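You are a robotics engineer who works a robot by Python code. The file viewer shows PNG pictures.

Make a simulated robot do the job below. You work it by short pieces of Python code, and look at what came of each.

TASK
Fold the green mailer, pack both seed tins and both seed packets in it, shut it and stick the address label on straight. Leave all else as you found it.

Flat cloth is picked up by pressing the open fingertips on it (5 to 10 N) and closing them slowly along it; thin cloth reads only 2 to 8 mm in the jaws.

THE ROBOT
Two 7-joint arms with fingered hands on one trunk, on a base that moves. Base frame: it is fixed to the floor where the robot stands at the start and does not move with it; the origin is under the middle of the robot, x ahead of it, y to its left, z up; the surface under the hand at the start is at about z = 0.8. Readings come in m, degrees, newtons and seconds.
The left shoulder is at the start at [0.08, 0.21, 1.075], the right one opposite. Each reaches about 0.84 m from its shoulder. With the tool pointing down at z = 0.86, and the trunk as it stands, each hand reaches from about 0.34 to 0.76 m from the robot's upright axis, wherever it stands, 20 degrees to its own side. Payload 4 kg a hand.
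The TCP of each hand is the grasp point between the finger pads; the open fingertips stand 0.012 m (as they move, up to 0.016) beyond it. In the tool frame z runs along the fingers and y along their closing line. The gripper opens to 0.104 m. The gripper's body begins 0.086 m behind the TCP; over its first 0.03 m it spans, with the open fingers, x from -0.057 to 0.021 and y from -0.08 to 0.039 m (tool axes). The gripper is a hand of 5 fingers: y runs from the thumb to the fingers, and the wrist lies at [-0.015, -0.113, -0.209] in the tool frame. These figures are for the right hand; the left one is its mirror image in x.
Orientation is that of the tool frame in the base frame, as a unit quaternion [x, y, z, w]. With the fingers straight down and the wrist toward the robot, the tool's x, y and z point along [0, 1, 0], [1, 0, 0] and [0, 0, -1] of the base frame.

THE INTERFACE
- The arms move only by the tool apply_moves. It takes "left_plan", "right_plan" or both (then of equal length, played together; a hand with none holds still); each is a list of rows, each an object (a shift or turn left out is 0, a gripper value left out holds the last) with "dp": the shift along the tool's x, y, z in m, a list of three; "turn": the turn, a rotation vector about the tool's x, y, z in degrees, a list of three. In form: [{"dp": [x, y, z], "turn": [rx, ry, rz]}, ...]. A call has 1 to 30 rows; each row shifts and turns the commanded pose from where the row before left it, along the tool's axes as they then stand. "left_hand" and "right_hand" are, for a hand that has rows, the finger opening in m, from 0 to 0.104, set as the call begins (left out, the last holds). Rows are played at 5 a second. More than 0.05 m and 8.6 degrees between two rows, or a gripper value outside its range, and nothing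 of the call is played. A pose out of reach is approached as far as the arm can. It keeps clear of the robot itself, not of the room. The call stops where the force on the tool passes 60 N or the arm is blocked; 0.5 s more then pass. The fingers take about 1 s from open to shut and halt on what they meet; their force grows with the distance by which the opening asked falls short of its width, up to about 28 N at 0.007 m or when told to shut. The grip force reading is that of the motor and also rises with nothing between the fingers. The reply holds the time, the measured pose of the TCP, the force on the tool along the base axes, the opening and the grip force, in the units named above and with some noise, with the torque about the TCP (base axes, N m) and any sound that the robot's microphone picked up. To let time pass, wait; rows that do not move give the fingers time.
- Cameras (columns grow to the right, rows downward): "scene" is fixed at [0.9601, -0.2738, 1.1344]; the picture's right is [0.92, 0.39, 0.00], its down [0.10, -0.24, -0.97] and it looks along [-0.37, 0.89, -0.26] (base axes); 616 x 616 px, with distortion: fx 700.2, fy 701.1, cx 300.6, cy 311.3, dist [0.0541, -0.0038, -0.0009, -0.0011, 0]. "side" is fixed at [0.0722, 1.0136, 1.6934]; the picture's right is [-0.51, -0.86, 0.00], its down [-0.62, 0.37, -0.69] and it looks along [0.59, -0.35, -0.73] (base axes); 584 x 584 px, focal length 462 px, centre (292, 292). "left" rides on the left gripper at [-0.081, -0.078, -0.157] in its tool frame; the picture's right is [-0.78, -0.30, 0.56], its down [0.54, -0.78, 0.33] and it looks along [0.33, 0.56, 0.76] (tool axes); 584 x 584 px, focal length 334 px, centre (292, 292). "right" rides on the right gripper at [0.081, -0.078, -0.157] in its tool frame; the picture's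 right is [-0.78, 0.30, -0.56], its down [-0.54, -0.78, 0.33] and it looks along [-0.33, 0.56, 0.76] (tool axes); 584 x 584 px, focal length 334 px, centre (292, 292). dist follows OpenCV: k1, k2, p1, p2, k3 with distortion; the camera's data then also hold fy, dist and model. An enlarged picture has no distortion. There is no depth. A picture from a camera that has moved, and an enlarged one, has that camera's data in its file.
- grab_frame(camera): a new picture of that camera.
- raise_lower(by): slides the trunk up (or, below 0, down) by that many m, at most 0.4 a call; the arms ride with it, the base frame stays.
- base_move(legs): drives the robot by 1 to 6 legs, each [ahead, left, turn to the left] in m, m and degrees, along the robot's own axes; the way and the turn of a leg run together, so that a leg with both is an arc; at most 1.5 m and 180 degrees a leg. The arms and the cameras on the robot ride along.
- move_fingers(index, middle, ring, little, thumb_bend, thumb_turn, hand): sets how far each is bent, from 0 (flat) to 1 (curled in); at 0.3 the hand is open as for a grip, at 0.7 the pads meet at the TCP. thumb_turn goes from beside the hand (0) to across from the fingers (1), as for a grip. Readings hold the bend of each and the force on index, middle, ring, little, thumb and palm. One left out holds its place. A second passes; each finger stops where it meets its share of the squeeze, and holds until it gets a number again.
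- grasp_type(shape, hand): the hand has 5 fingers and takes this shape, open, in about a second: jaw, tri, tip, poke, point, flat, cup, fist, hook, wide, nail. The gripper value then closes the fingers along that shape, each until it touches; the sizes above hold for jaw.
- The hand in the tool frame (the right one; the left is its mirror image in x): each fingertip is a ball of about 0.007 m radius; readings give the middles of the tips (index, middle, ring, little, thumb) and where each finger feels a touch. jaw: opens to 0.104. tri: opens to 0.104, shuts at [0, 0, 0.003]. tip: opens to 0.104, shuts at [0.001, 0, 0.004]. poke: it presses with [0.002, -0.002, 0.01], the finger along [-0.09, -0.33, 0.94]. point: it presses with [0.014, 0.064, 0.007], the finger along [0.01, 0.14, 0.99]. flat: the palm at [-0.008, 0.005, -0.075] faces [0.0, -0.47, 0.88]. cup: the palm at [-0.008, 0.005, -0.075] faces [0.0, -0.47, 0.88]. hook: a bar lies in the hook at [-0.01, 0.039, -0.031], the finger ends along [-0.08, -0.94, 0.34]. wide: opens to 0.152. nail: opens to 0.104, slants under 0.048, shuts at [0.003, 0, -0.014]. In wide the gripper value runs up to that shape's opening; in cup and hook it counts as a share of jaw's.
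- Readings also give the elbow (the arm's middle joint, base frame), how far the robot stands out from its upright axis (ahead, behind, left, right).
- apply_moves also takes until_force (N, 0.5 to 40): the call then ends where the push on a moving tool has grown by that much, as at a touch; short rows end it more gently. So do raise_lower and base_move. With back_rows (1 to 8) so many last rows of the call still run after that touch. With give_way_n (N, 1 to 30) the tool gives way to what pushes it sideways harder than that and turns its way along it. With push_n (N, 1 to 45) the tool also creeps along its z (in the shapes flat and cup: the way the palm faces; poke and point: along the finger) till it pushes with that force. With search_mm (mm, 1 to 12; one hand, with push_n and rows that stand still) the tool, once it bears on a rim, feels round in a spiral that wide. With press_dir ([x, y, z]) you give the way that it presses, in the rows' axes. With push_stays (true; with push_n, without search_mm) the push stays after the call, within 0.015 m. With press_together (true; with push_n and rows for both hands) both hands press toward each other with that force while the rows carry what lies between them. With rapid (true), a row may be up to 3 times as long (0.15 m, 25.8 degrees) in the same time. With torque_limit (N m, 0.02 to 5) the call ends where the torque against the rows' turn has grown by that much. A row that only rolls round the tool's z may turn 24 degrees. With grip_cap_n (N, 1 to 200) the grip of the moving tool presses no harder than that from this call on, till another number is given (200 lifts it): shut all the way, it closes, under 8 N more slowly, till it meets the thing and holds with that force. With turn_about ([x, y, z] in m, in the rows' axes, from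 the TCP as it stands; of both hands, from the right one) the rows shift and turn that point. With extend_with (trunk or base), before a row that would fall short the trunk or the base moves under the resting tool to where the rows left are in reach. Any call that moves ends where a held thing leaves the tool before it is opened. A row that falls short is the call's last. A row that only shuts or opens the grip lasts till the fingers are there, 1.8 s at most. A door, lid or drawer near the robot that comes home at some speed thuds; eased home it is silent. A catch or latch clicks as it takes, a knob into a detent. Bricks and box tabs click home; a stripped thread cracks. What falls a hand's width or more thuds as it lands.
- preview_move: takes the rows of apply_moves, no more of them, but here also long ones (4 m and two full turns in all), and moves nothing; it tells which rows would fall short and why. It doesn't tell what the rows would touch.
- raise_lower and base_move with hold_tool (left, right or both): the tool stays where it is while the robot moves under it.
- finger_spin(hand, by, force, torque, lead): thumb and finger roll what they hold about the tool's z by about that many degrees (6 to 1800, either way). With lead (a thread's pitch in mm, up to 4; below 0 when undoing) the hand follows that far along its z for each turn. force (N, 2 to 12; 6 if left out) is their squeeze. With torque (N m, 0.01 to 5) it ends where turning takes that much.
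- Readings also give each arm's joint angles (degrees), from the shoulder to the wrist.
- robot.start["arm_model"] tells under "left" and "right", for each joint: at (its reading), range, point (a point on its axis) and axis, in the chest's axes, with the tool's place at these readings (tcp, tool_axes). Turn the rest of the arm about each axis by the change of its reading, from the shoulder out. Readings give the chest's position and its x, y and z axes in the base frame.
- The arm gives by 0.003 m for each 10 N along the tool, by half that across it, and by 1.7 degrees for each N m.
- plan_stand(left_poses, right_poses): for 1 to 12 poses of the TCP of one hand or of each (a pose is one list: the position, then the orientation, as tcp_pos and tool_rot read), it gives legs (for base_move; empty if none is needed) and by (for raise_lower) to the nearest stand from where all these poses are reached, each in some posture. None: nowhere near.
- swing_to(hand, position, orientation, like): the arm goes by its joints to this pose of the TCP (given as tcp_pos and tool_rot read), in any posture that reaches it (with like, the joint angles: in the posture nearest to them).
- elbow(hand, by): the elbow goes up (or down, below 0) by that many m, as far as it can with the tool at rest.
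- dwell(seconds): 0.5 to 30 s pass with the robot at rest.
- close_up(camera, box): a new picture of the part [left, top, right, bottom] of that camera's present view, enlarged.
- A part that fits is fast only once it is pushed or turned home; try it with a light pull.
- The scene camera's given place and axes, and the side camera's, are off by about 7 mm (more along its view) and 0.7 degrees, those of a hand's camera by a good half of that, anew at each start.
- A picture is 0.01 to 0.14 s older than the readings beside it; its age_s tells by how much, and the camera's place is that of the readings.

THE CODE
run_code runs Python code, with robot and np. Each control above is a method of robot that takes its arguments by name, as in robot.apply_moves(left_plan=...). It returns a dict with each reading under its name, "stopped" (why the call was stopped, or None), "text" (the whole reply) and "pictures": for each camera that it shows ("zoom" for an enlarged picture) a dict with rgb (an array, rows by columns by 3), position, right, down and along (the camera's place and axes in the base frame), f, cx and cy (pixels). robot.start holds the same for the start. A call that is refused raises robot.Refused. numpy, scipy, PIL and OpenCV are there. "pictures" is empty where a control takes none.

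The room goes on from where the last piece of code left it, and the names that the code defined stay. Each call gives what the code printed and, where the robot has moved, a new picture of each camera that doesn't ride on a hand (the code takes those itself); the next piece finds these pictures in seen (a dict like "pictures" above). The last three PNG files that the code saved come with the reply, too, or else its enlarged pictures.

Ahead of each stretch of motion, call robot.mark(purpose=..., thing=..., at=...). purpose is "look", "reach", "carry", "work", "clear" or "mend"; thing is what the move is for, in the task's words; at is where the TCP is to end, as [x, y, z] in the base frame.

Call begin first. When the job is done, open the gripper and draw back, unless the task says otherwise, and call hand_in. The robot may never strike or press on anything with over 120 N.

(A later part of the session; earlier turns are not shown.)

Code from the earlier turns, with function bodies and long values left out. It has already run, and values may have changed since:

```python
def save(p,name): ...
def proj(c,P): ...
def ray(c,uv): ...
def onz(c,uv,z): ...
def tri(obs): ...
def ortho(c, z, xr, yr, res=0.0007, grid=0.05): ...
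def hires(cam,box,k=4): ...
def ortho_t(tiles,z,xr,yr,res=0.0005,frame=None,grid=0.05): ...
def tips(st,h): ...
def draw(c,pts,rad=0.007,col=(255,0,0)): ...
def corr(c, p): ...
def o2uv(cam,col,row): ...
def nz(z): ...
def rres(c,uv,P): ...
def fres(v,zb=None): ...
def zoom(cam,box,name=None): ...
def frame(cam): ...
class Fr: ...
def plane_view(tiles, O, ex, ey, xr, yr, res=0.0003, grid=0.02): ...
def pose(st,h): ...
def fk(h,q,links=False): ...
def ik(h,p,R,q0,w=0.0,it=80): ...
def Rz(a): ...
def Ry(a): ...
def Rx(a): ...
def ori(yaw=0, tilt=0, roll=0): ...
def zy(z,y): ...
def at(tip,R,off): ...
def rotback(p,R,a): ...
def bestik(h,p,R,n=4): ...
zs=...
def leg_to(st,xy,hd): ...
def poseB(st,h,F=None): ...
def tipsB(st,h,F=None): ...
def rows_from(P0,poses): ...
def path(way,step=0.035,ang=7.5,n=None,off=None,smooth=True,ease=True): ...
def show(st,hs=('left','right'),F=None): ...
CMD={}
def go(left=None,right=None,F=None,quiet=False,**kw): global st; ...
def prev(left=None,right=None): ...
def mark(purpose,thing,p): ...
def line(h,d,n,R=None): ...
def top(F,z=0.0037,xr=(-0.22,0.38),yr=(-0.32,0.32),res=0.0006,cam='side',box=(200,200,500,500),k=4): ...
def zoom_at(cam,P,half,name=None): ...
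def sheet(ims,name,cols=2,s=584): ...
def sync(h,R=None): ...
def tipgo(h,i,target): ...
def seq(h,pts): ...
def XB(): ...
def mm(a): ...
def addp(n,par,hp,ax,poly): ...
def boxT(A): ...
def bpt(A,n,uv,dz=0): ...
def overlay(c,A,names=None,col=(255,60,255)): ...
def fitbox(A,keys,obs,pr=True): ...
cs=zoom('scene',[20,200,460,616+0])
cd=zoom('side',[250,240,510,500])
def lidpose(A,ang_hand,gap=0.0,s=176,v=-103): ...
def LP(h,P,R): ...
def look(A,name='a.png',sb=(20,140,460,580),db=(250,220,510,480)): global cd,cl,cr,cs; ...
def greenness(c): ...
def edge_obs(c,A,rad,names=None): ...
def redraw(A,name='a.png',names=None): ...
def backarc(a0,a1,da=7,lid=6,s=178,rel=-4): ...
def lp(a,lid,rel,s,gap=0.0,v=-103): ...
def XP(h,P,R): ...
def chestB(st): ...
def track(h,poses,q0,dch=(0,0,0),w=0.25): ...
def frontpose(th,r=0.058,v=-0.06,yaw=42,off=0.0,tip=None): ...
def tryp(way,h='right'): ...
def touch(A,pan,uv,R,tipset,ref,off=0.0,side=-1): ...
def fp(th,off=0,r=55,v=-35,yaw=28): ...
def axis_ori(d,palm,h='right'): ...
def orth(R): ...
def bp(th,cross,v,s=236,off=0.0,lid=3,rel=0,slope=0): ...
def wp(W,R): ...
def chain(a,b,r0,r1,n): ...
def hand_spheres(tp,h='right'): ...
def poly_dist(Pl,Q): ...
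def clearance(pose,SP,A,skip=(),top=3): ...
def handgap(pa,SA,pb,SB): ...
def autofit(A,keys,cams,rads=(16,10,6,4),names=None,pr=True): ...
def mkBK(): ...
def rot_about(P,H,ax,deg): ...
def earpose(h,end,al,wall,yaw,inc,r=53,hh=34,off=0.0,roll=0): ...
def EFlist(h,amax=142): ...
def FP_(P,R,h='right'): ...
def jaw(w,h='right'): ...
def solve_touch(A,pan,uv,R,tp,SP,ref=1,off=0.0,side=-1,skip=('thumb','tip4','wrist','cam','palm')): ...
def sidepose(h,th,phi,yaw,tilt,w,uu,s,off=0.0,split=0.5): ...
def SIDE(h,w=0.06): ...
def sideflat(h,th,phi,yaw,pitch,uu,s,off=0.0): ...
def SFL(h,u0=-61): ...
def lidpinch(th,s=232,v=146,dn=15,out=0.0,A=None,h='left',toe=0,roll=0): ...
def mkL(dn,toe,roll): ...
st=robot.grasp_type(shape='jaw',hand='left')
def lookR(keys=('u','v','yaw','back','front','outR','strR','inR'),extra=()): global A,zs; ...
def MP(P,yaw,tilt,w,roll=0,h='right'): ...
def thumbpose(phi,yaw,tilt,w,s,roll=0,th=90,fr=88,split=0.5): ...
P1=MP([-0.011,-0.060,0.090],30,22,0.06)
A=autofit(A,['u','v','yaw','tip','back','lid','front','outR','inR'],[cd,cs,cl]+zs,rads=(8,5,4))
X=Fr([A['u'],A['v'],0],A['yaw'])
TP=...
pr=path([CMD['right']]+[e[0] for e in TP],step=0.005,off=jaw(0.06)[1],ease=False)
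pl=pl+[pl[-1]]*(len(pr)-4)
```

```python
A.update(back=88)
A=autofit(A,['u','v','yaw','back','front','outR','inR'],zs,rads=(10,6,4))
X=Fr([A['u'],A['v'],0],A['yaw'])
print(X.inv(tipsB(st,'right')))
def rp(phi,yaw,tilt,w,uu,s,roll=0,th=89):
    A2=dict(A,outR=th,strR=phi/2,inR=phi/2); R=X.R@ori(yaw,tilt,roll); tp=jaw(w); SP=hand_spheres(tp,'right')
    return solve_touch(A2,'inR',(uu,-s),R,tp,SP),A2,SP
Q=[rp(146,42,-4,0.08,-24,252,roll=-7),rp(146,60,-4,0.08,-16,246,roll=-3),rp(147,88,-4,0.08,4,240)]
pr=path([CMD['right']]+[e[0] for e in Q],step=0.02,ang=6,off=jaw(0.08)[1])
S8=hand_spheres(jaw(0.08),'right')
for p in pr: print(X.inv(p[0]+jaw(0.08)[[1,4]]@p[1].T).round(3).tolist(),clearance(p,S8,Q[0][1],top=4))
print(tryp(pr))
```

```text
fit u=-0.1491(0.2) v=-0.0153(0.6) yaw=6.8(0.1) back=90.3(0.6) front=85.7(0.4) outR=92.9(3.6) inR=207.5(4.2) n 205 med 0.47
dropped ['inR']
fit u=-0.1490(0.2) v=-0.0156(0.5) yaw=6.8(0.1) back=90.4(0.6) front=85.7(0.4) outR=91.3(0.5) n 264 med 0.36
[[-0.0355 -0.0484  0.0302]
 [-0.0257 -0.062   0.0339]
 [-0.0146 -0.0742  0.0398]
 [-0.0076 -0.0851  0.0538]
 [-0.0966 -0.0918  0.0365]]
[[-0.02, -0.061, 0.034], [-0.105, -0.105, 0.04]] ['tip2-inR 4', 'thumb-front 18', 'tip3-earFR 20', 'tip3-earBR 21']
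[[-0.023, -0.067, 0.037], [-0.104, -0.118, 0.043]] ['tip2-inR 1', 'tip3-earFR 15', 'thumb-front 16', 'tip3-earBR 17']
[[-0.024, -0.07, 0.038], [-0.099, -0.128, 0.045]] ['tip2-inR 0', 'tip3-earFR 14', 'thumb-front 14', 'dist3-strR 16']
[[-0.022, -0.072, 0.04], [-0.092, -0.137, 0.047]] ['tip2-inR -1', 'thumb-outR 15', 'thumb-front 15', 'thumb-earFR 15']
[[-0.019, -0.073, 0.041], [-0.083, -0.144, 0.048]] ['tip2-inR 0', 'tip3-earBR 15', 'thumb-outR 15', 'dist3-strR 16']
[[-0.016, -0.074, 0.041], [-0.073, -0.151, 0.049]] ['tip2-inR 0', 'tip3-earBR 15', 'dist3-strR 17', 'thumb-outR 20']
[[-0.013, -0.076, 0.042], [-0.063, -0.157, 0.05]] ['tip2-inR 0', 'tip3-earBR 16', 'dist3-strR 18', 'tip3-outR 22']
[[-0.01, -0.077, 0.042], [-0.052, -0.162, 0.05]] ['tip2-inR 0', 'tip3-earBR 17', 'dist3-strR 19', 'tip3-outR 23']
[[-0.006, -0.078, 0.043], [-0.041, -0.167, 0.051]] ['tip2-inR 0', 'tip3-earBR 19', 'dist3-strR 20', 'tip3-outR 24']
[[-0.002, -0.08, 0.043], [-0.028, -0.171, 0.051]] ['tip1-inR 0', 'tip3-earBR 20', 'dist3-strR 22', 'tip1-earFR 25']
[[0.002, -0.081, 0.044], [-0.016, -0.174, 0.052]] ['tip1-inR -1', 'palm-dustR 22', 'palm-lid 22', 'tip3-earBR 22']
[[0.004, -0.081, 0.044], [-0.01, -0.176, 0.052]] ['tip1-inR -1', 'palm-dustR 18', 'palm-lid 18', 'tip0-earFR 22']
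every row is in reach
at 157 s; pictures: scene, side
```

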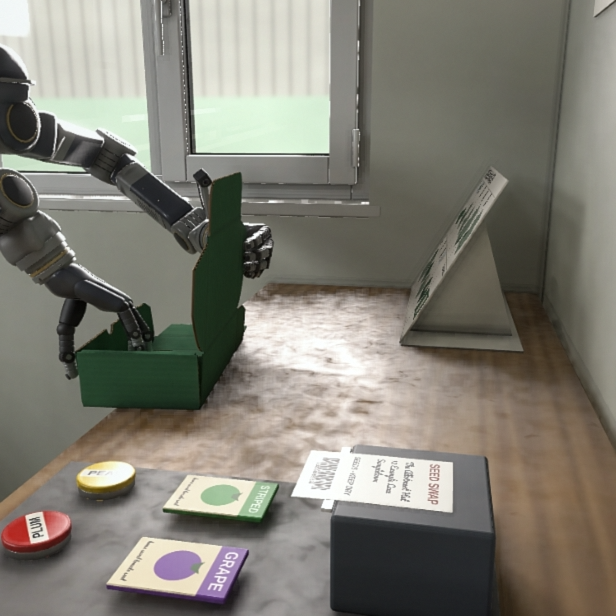

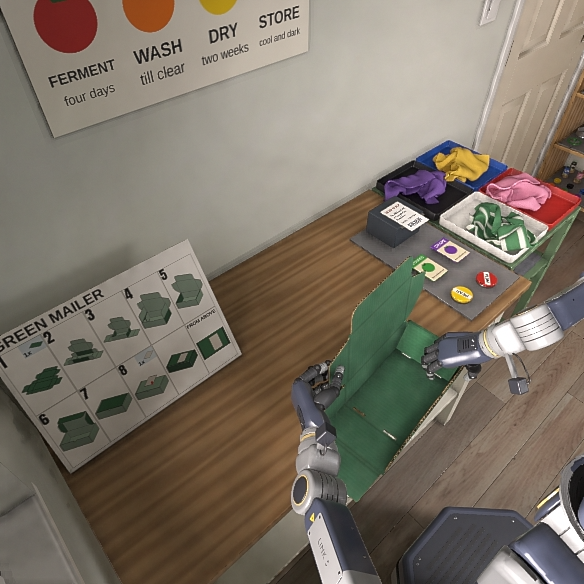

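```python
Q=[rp(145,42,-4,0.08,-24,253,roll=-7),rp(146,60,-4,0.08,-17,251,roll=-3),rp(148,89,-3,0.08,-2,249)]
pr=path([CMD['right']]+[e[0] for e in Q],step=0.02,ang=6.5,off=jaw(0.08)[1])
mark('work','green mailer (right inner wall)',pr[-1][0])
go(right=pr,right_hand=0.08)
print(X.inv(tipsB(st,'right')))
A.update(strR=72,inR=76,outR=89)
look(None,'a.png',(0,180,360,540),(280,230,500,450))
A=autofit(A,['u','v','yaw','back','lid','front','outR'],[cd,cs,cl],rads=(10,6,4))
redraw(A)
X=Fr([A['u'],A['v'],0],A['yaw'])
print(X.inv(tipsB(st,'right')))
```

```text
t 160.1 stopped None
  right p [-0.1486 -0.1402  0.0426] z [ 0.   -0.04 -1.  ] y [-0.1   0.99 -0.04] F [-0.2  0.2  1.2] w 0.0803 ff [0.2, 1.1, 0.0, 0.0, 0.1, 0.0] 
     q [48.3, 73.4, -93.7, 91.7, 102.0, -66.4, -58.0] elb [-0.325 -0.467  0.27 ]
  >> ["right joints allow a turn about the tool's z of: [130.0, -140.0]"]
[[-0.0191 -0.0781  0.037 ]
 [-0.0024 -0.0767  0.0363]
 [ 0.0143 -0.0766  0.0397]
 [ 0.0295 -0.0763  0.0561]
 [-0.0152 -0.1723  0.0421]]
fit u=-0.1306(0.2) v=-0.0230(0.6) yaw=14.4(0.1) back=84.3(0.3) lid=1.1(0.4) front=86.7(0.7) outR=89.7(0.7) n 278 med 0.62
[[-0.0452 -0.0632  0.037 ]
 [-0.0285 -0.0641  0.0363]
 [-0.012  -0.0661  0.0397]
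 [ 0.0032 -0.0678  0.0561]
 [-0.0538 -0.1571  0.0421]]
at 160 s; pictures: scene, side, a.png
```

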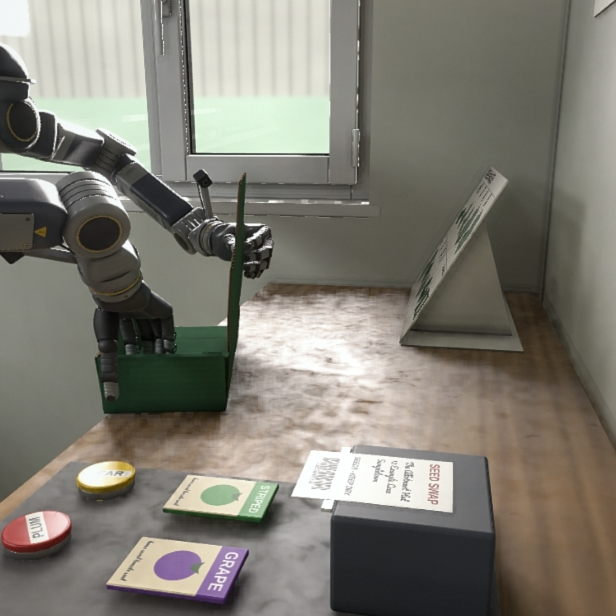

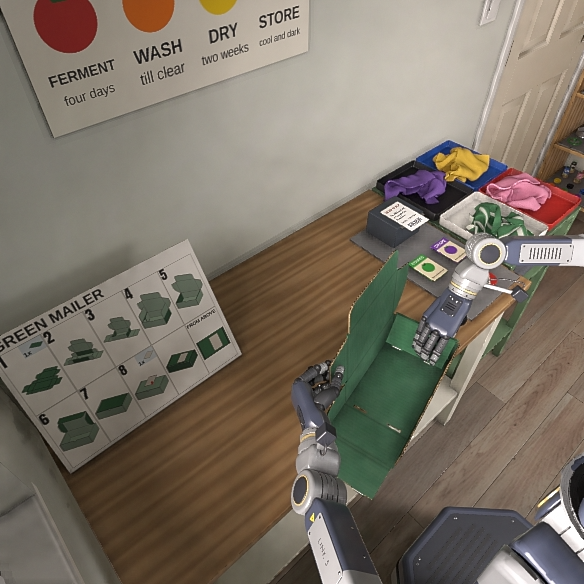

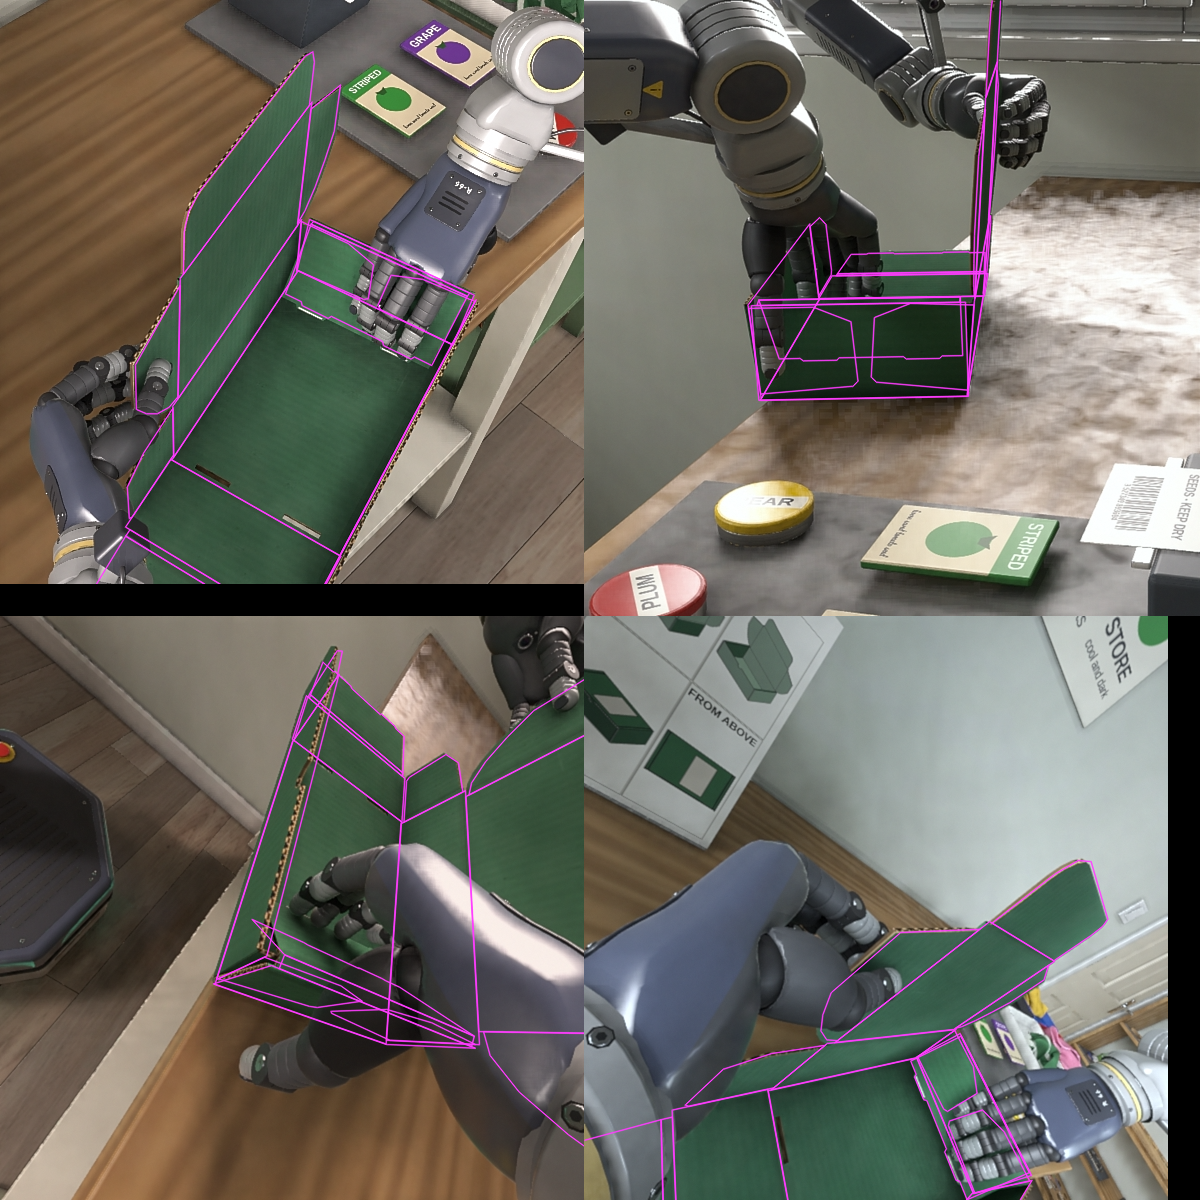

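```python
print(st['right_bend'],st['left_bend'])
R=X.R@ori(89.5,-1); Pp=(X([-0.038,-0.1148,0.037]),R)
print(X.inv(Pp[0]+jaw(0.08)@R.T), X.inv(CMD['right'][0]))
pr=path([CMD['right'],Pp],n=3,off=jaw(0.08)[1])
mark('work','green mailer (right inner wall)',Pp[0])
if prev(right=pr):
    go(right=pr,grip_cap_n=14)
    st=robot.move_fingers(hand='right',index=0.7,middle=0.7,ring=0.7,little=0.66,thumb_bend=0.7)
    show(st); print(st['right_bend']); print(X.inv(tipsB(st,'right')))
    A.update(strR=85,inR=90,outR=90)
    look(None,'a.png',(0,180,360,540),(340,250,500,410))
```

```text
[0.4, 0.39, 0.39, 0.39, 0.39, 0.99] [0.7, 0.71, 0.71, 0.72, 0.69, 1.0]
[[-0.0437 -0.0681  0.0328]
 [-0.0268 -0.0673  0.0321]
 [-0.0103 -0.0672  0.0357]
 [ 0.0052 -0.0682  0.0524]
 [-0.0382 -0.1621  0.0351]] [-0.0459 -0.1097  0.0421]
every row is in reach
t 161.1 stopped None
  right p [-0.1394 -0.1437  0.0378] z [ 0.01 -0.01 -1.  ] y [-0.23  0.97 -0.01] F [-0.2  1.5  1.3] w 0.0802 ff [0.4, 0.8, 0.0, 0.1, 0.0, 0.0] 
     q [46.1, 71.8, -91.7, 85.6, 105.6, -71.5, -69.7] elb [-0.32  -0.458  0.259]
  >> ["right joints allow a turn about the tool's z of: [200.0, -130.0]"]
t 162.4 stopped None
  left p [-0.0792  0.1422  0.1597] z [ 0.18 -0.98 -0.08] y [0.98 0.18 0.03] F [0.1 2.2 1.8] w 0.0 ff [6.5, 3.7, 1.9, 0.0, 11.3, 0.0] 
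     q [78.2, 75.2, -119.2, 96.9, 34.4, 27.6, 117.3] elb [-0.463  0.471  0.284]
  right p [-0.1394 -0.1443  0.0369] z [ 0.01 -0.01 -1.  ] y [-0.23  0.97 -0.01] F [-0.6 -1.2  0. ] w 0.029 ff [1.0, 0.6, 0.6, 0.0, 4.4, 0.0] 
     q [46.1, 71.8, -91.9, 85.6, 105.4, -71.5, -69.6] elb [-0.32  -0.458  0.259]
[0.45, 0.45, 0.47, 0.49, 0.73, 1.0]
[[-0.0476 -0.0797  0.0291]
 [-0.0251 -0.0777  0.0278]
 [-0.0046 -0.0817  0.0331]
 [ 0.0107 -0.0845  0.0455]
 [-0.043  -0.1222  0.0346]]
at 163 s; pictures: scene, side, a.png
```

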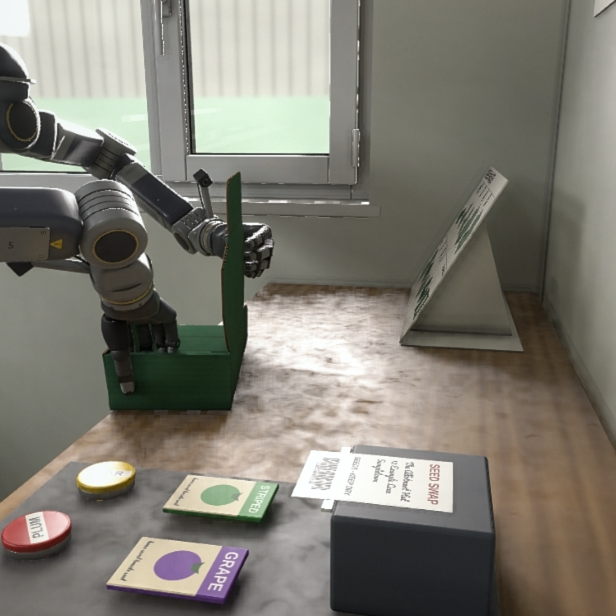

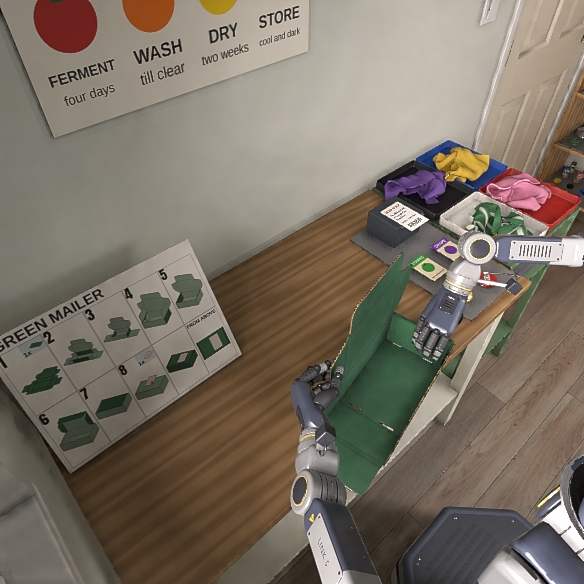

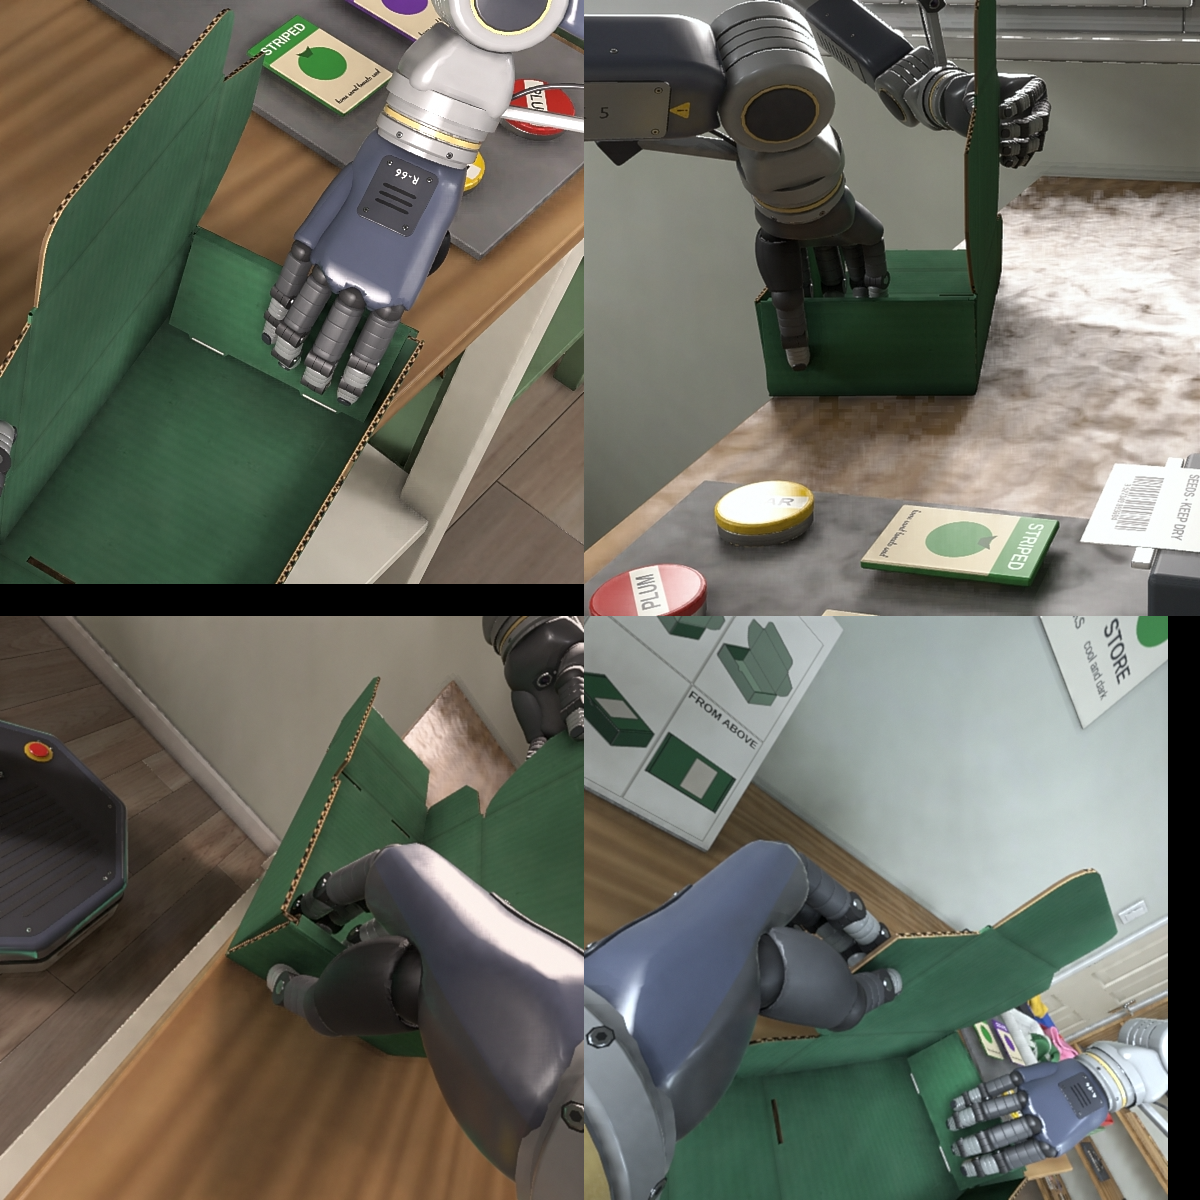

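```python
A.update(strR=78,inR=80)
A=autofit(A,['u','v','yaw','back','lid','front','outR'],[cd,cs,cl],rads=(16,10,6,4))
X=Fr([A['u'],A['v'],0],A['yaw'])
print(X.inv(tipsB(st,'right')), X.inv(poseB(st,'right')[0]))
go(right=[CMD['right']]*4,right_hand=0.0,grip_cap_n=14)
print(st['right_bend']); print(X.inv(tipsB(st,'right')))
A.update(strR=88,inR=90)
look(None,'a.png',(0,180,360,540),(340,250,500,410))
```

```text
fit u=-0.1246(0.6) v=-0.0164(0.8) yaw=13.0(0.1) back=87.3(0.5) lid=2.2(0.6) front=85.7(1.2) outR=89.4(0.8) n 232 med 0.88
[[-0.053  -0.0859  0.0291]
 [-0.0306 -0.0833  0.0278]
 [-0.01   -0.0869  0.0331]
 [ 0.0053 -0.0893  0.0455]
 [-0.0474 -0.1283  0.0346]] [-0.0432 -0.1213  0.0369]
t 164.3 stopped None
  right p [-0.1394 -0.1443  0.0365] z [ 0.01 -0.01 -1.  ] y [-0.24  0.97 -0.01] F [-1.8 -3.1  0.6] w 0.0352 ff [0.0, 7.6, 0.0, 0.0, 9.5, 0.0] 
     q [46.0, 71.7, -91.8, 85.3, 105.5, -71.7, -70.1] elb [-0.32  -0.458  0.259]
  >> ["right joints allow a turn about the tool's z of: [200.0, -130.0]"]
[0.42, 0.53, 0.51, 0.51, 0.72, 1.0]
[[-0.0501 -0.0804  0.0303]
 [-0.0328 -0.0929  0.0301]
 [-0.0157 -0.0887  0.0356]
 [-0.0014 -0.0862  0.0481]
 [-0.0469 -0.1242  0.0359]]
at 164 s; pictures: scene, side, a.png
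```

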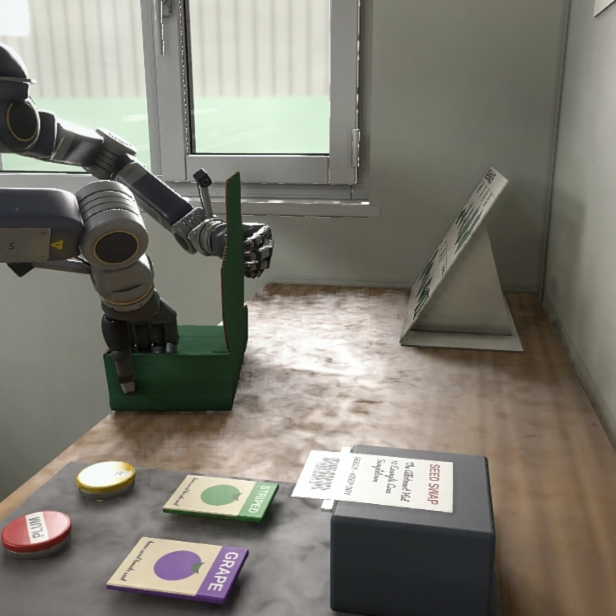

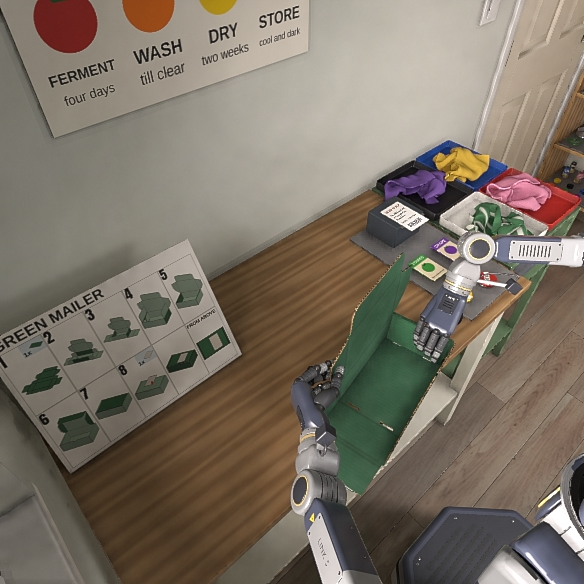

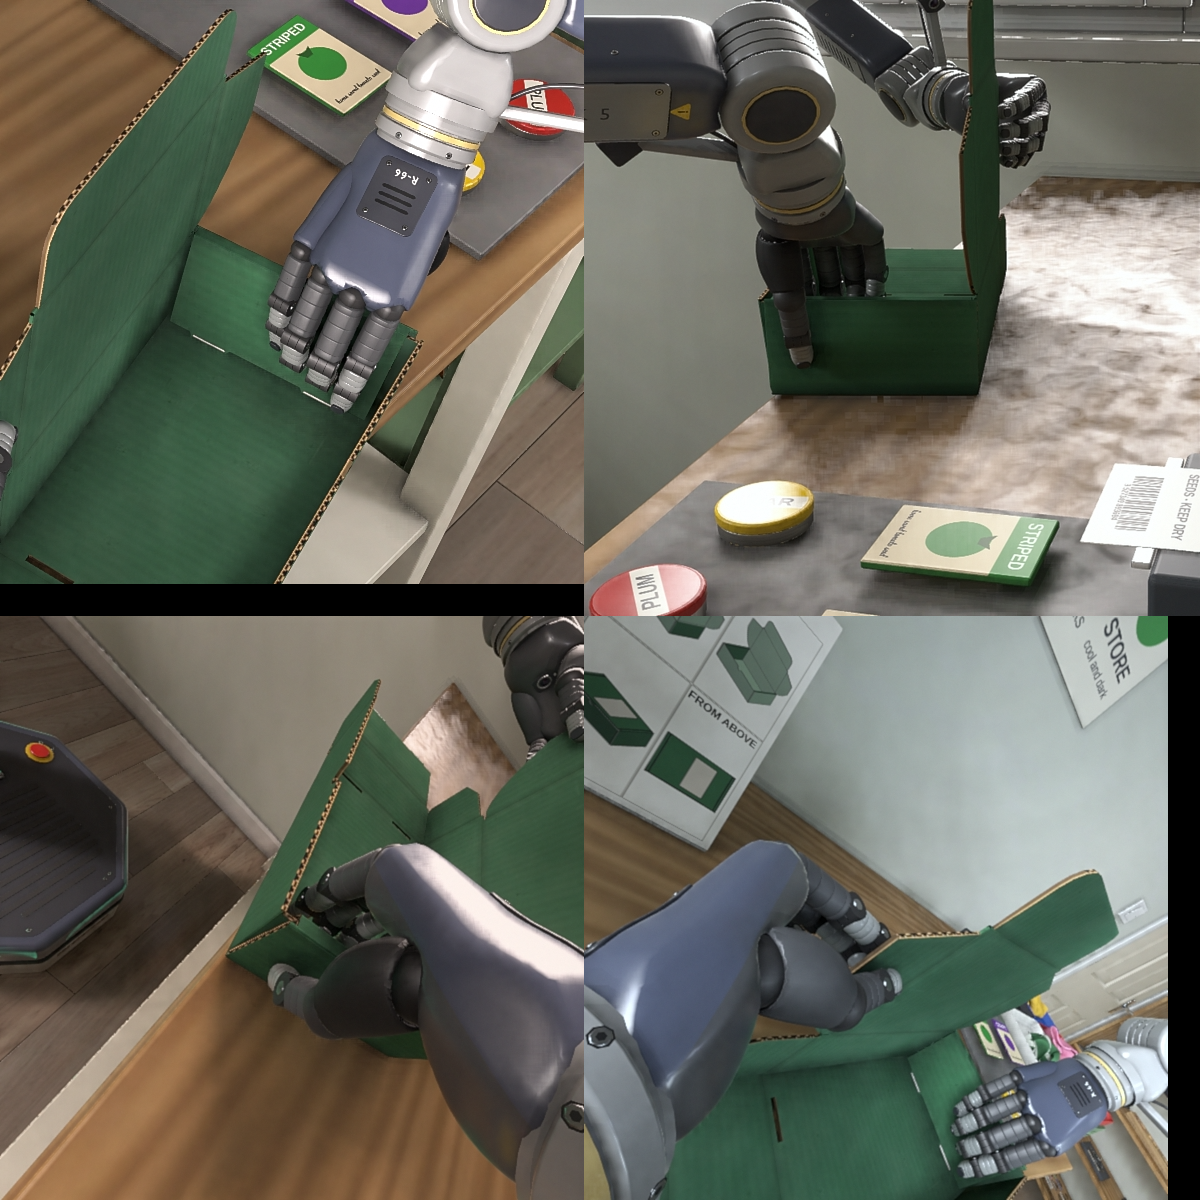

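```python
print(st['text'][-600:])
show(st,['left']); print(st['right_touch'])
z1=zoom_at('left',X([0.03,-0.10,0.035]),70); z2=zoom('right',(200,240,380,420)); z3=zoom_at('side',X([0.0,-0.10,0.035]),49); z4=zoom_at('scene',X([0,-0.118,0.04]),85)
zs=[z1,z2,z3,z4]
A.update(strR=80,inR=88,outR=90)
A=autofit(A,['u','v','yaw','back','front','outR','inR'],zs+[cd,cs,cl],rads=(12,8,5,4))
sheet(zs,'a.png'); sheet([overlay(z,A,['base','front','back','outR','strR','inR']) for z in zs],'b.png')
X=Fr([A['u'],A['v'],0],A['yaw'])
print(X.inv(tipsB(st,'right')), X.inv(poseB(st,'right')[0]))
```

```text
284, 0.0061], [-0.028, 0.0323, 0.0006], [-0.0424, 0.0344, -0.0118], [0.0037, -0.0028, 0.0006]]
right_touch: [-, [-0.0109, 0.0246, 0.0068], -, -, [0.0024, 0.0014, 0.0011]]
right_joint angles: [46.0, 71.7, -91.8, 85.3, 105.5, -71.7, -70.1]
right_elbow: [0.3349, 0.0585, 1.0588]
right joints allow a turn about the tool's z of: [200.0, -130.0]
trunk travel left (down, up): [-0.526, 0.314]
robot x, y, heading: [-0.0035, 0.4275, 11.1]
stands out: [0.545, 0.27, 0.565, 0.5]
chest position: [-0.0032, 0.4279, 1.152]
chest axes: [[0.9809, 0.1944, -0.002], [-0.1944, 0.9809, -0.0003], [0.0019, 0.0007, 1.0]]
t 164.3 stopped None
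  left p [-0.0795  0.1423  0.1598] z [ 0.18 -0.98 -0.08] y [0.98 0.18 0.03] F [1.3 3.2 2.1] w 0.0 ff [6.0, 4.0, 2.5, 0.3, 11.8, 0.0] 
     q [78.2, 75.3, -119.2, 96.9, 34.3, 27.7, 117.2] elb [-0.463  0.471  0.284]
  >> ["right joints allow a turn about the tool's z of: [200.0, -130.0]"]
[None, [-0.0109, 0.0246, 0.0068], None, None, [0.0024, 0.0014, 0.0011]]
fit u=-0.1220(0.2) v=-0.0159(0.4) yaw=12.5(0.1) back=88.2(0.1) front=87.4(0.6) outR=89.7(0.4) inR=57.9(11.3) n 437 med 0.63
dropped ['inR']
fit u=-0.1220(0.2) v=-0.0158(0.4) yaw=12.5(0.1) back=88.2(0.1) front=87.4(0.5) outR=89.7(0.4) n 414 med 0.66
[[-0.052  -0.0809  0.0303]
 [-0.0345 -0.0932  0.0301]
 [-0.0174 -0.0888  0.0356]
 [-0.0031 -0.0862  0.0481]
 [-0.0483 -0.1246  0.0359]] [-0.0447 -0.1217  0.0365]
at 164 s; pictures: a.png, b.png
```

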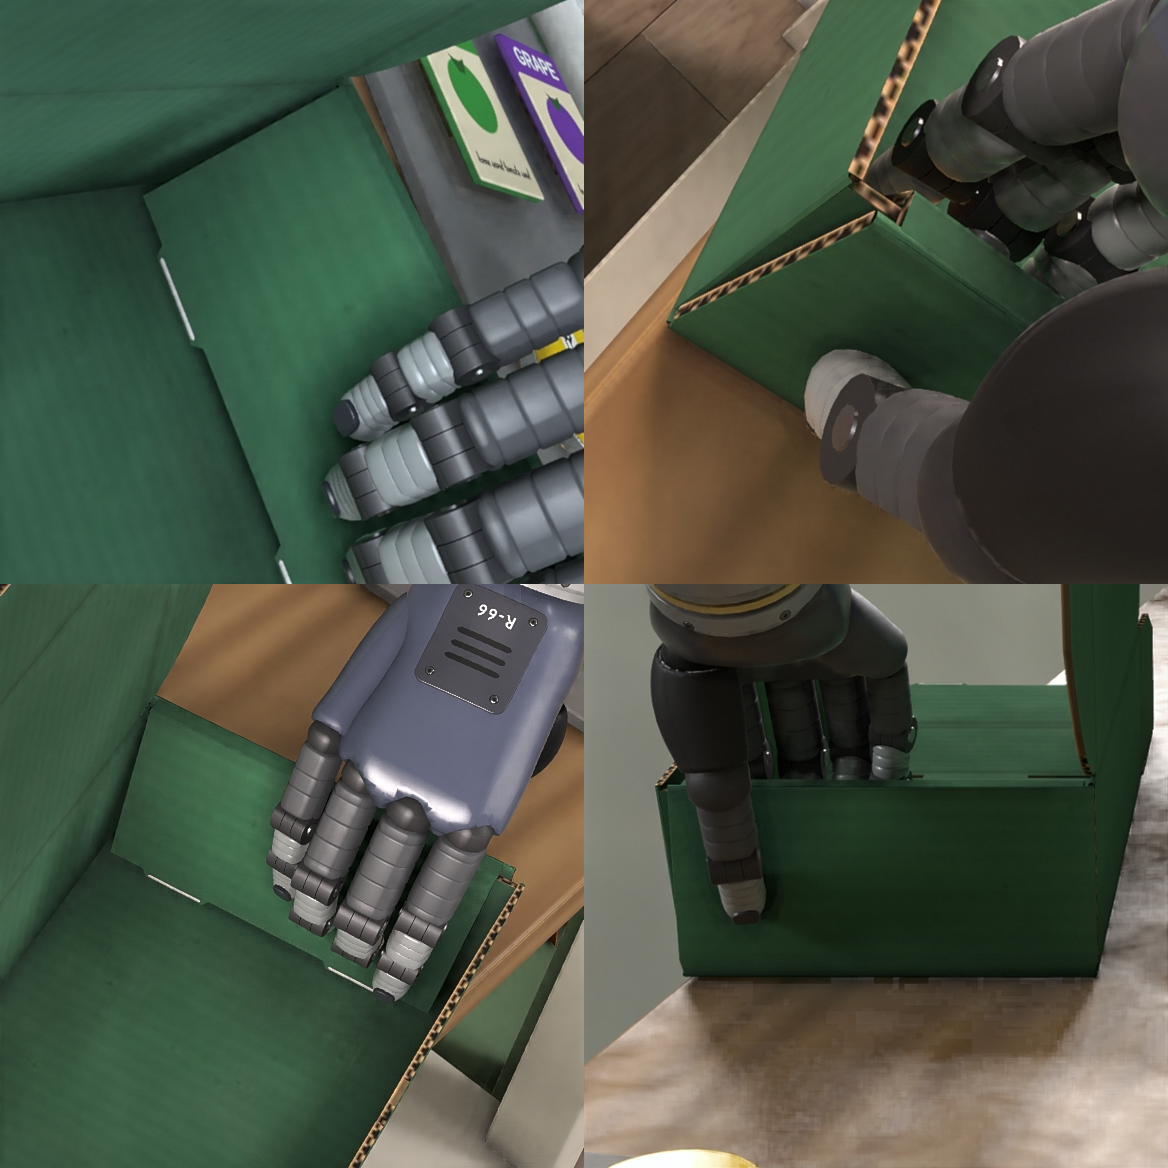

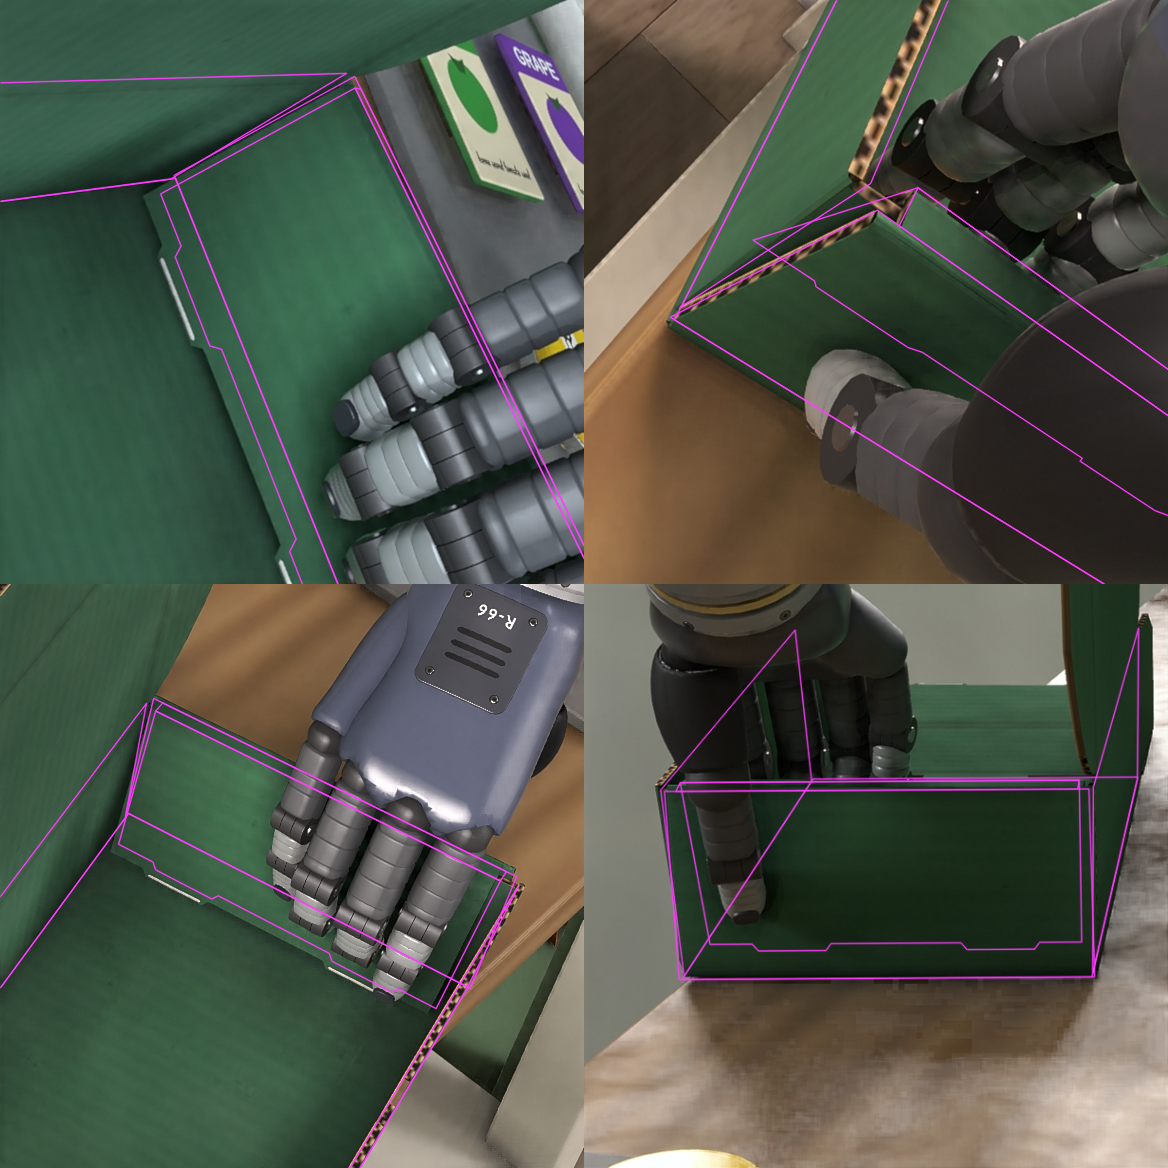

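```python
mark('work','green mailer (right tabs)',CMD['right'][0])
go(right=[CMD['right']]*4,right_hand=0.0,grip_cap_n=30)
show(st,['left'])
print(st['right_bend']); print(X.inv(tipsB(st,'right')))
def lookT(h='right'):
    global zs
    sg=-1 if h=='right' else 1; o='left' if h=='right' else 'right'
    zs=[zoom_at(o,X([0.03,sg*0.10,0.035]),70),zoom(h,(200,240,380,420) if h=='right' else (204,240,384,420)),zoom_at('side',X([0.0,sg*0.10,0.035]),49),zoom_at('scene',X([0,sg*0.118,0.04]),85)]
    sheet(zs,'a.png')
lookT()
```

```text
t 165.6 stopped None
  right p [-0.142  -0.1452  0.0376] z [ 0.01 -0.01 -1.  ] y [-0.24  0.97 -0.01] F [-2.  -4.7  0.4] w 0.0065 ff [3.4, 14.0, 0.9, 0.1, 22.2, 0.1] 
     q [46.1, 71.6, -91.8, 85.4, 105.6, -71.9, -70.4] elb [-0.321 -0.459  0.259]
  >> ["right joints allow a turn about the tool's z of: [200.0, -130.0]"]
t 165.6 stopped None
  left p [-0.0784  0.1441  0.1602] z [ 0.18 -0.98 -0.09] y [0.98 0.18 0.03] F [1.9 4.4 2. ] w 0.0 ff [5.8, 4.7, 3.7, 0.9, 12.2, 0.0] 
     q [78.2, 75.3, -119.2, 96.8, 34.2, 27.7, 117.2] elb [-0.466  0.468  0.289]
  >> ["right joints allow a turn about the tool's z of: [200.0, -130.0]"]
[0.55, 0.55, 0.57, 0.58, 0.7, 1.0]
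[[-0.0541 -0.0964  0.0335]
 [-0.0357 -0.098   0.0299]
 [-0.0215 -0.0969  0.0364]
 [-0.0061 -0.0958  0.0495]
 [-0.0505 -0.1152  0.0376]]
at 166 s; pictures: scene, side, a.png
```

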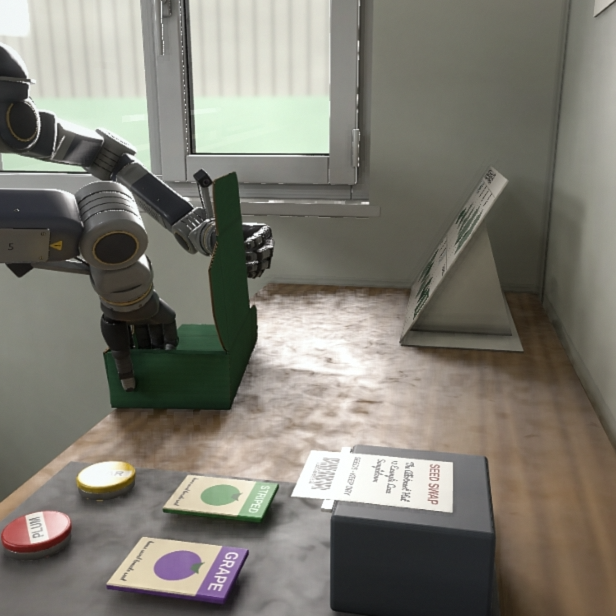

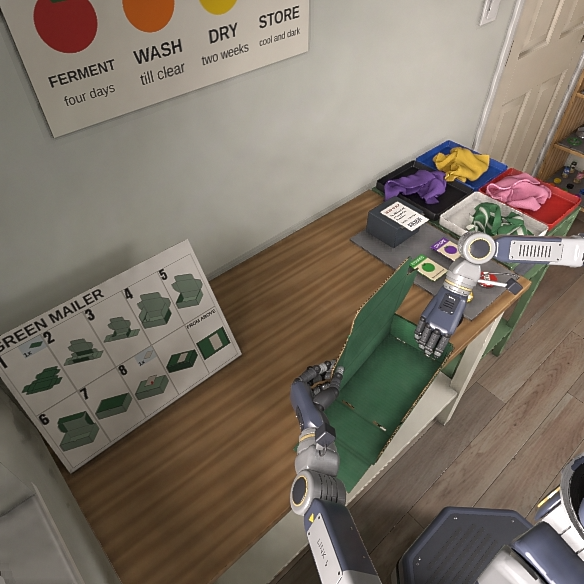

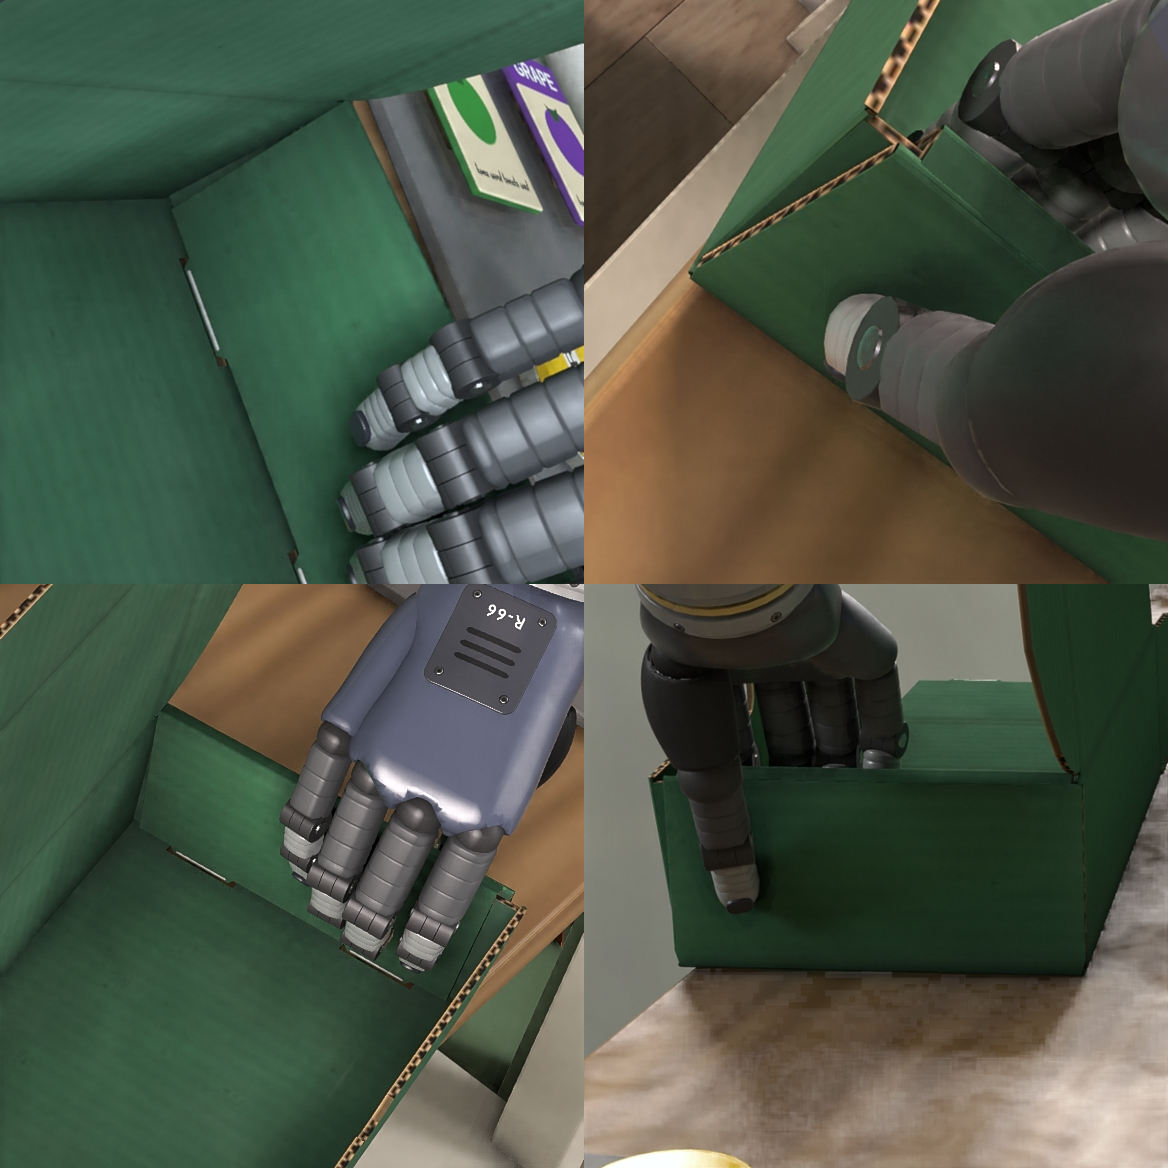

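```python
go(right=line('right',X.R@[0,-0.005,-0.006],5))
show(st,['left'])
print(X.inv(tipsB(st,'right')))
lookT()
```

```text
t 166.8 stopped None
  right p [-0.1403 -0.1455  0.0353] z [ 0.01 -0.   -1.  ] y [-0.25  0.97 -0.  ] F [-4.   1.1  9. ] w 0.0064 ff [4.4, 16.3, 3.6, 0.0, 23.6, 0.0] 
     q [46.2, 72.4, -92.5, 84.8, 107.3, -71.4, -71.7] elb [-0.32  -0.459  0.259]
  >> ["right joints allow a turn about the tool's z of: [200.0, -120.0]"]
t 166.8 stopped None
  left p [-0.079   0.144   0.1602] z [ 0.18 -0.98 -0.09] y [0.98 0.18 0.03] F [1.2 2.4 2.2] w 0.0 ff [5.0, 4.5, 3.7, 0.2, 10.7, 0.0] 
     q [78.2, 75.6, -119.0, 97.1, 34.4, 27.4, 117.3] elb [-0.463  0.468  0.286]
  >> ["right joints allow a turn about the tool's z of: [200.0, -120.0]"]
[[-0.0526 -0.0963  0.0311]
 [-0.0334 -0.0983  0.0282]
 [-0.0198 -0.0995  0.0356]
 [-0.0046 -0.0964  0.0475]
 [-0.0492 -0.1154  0.0361]]
at 167 s; pictures: scene, side, a.png
```

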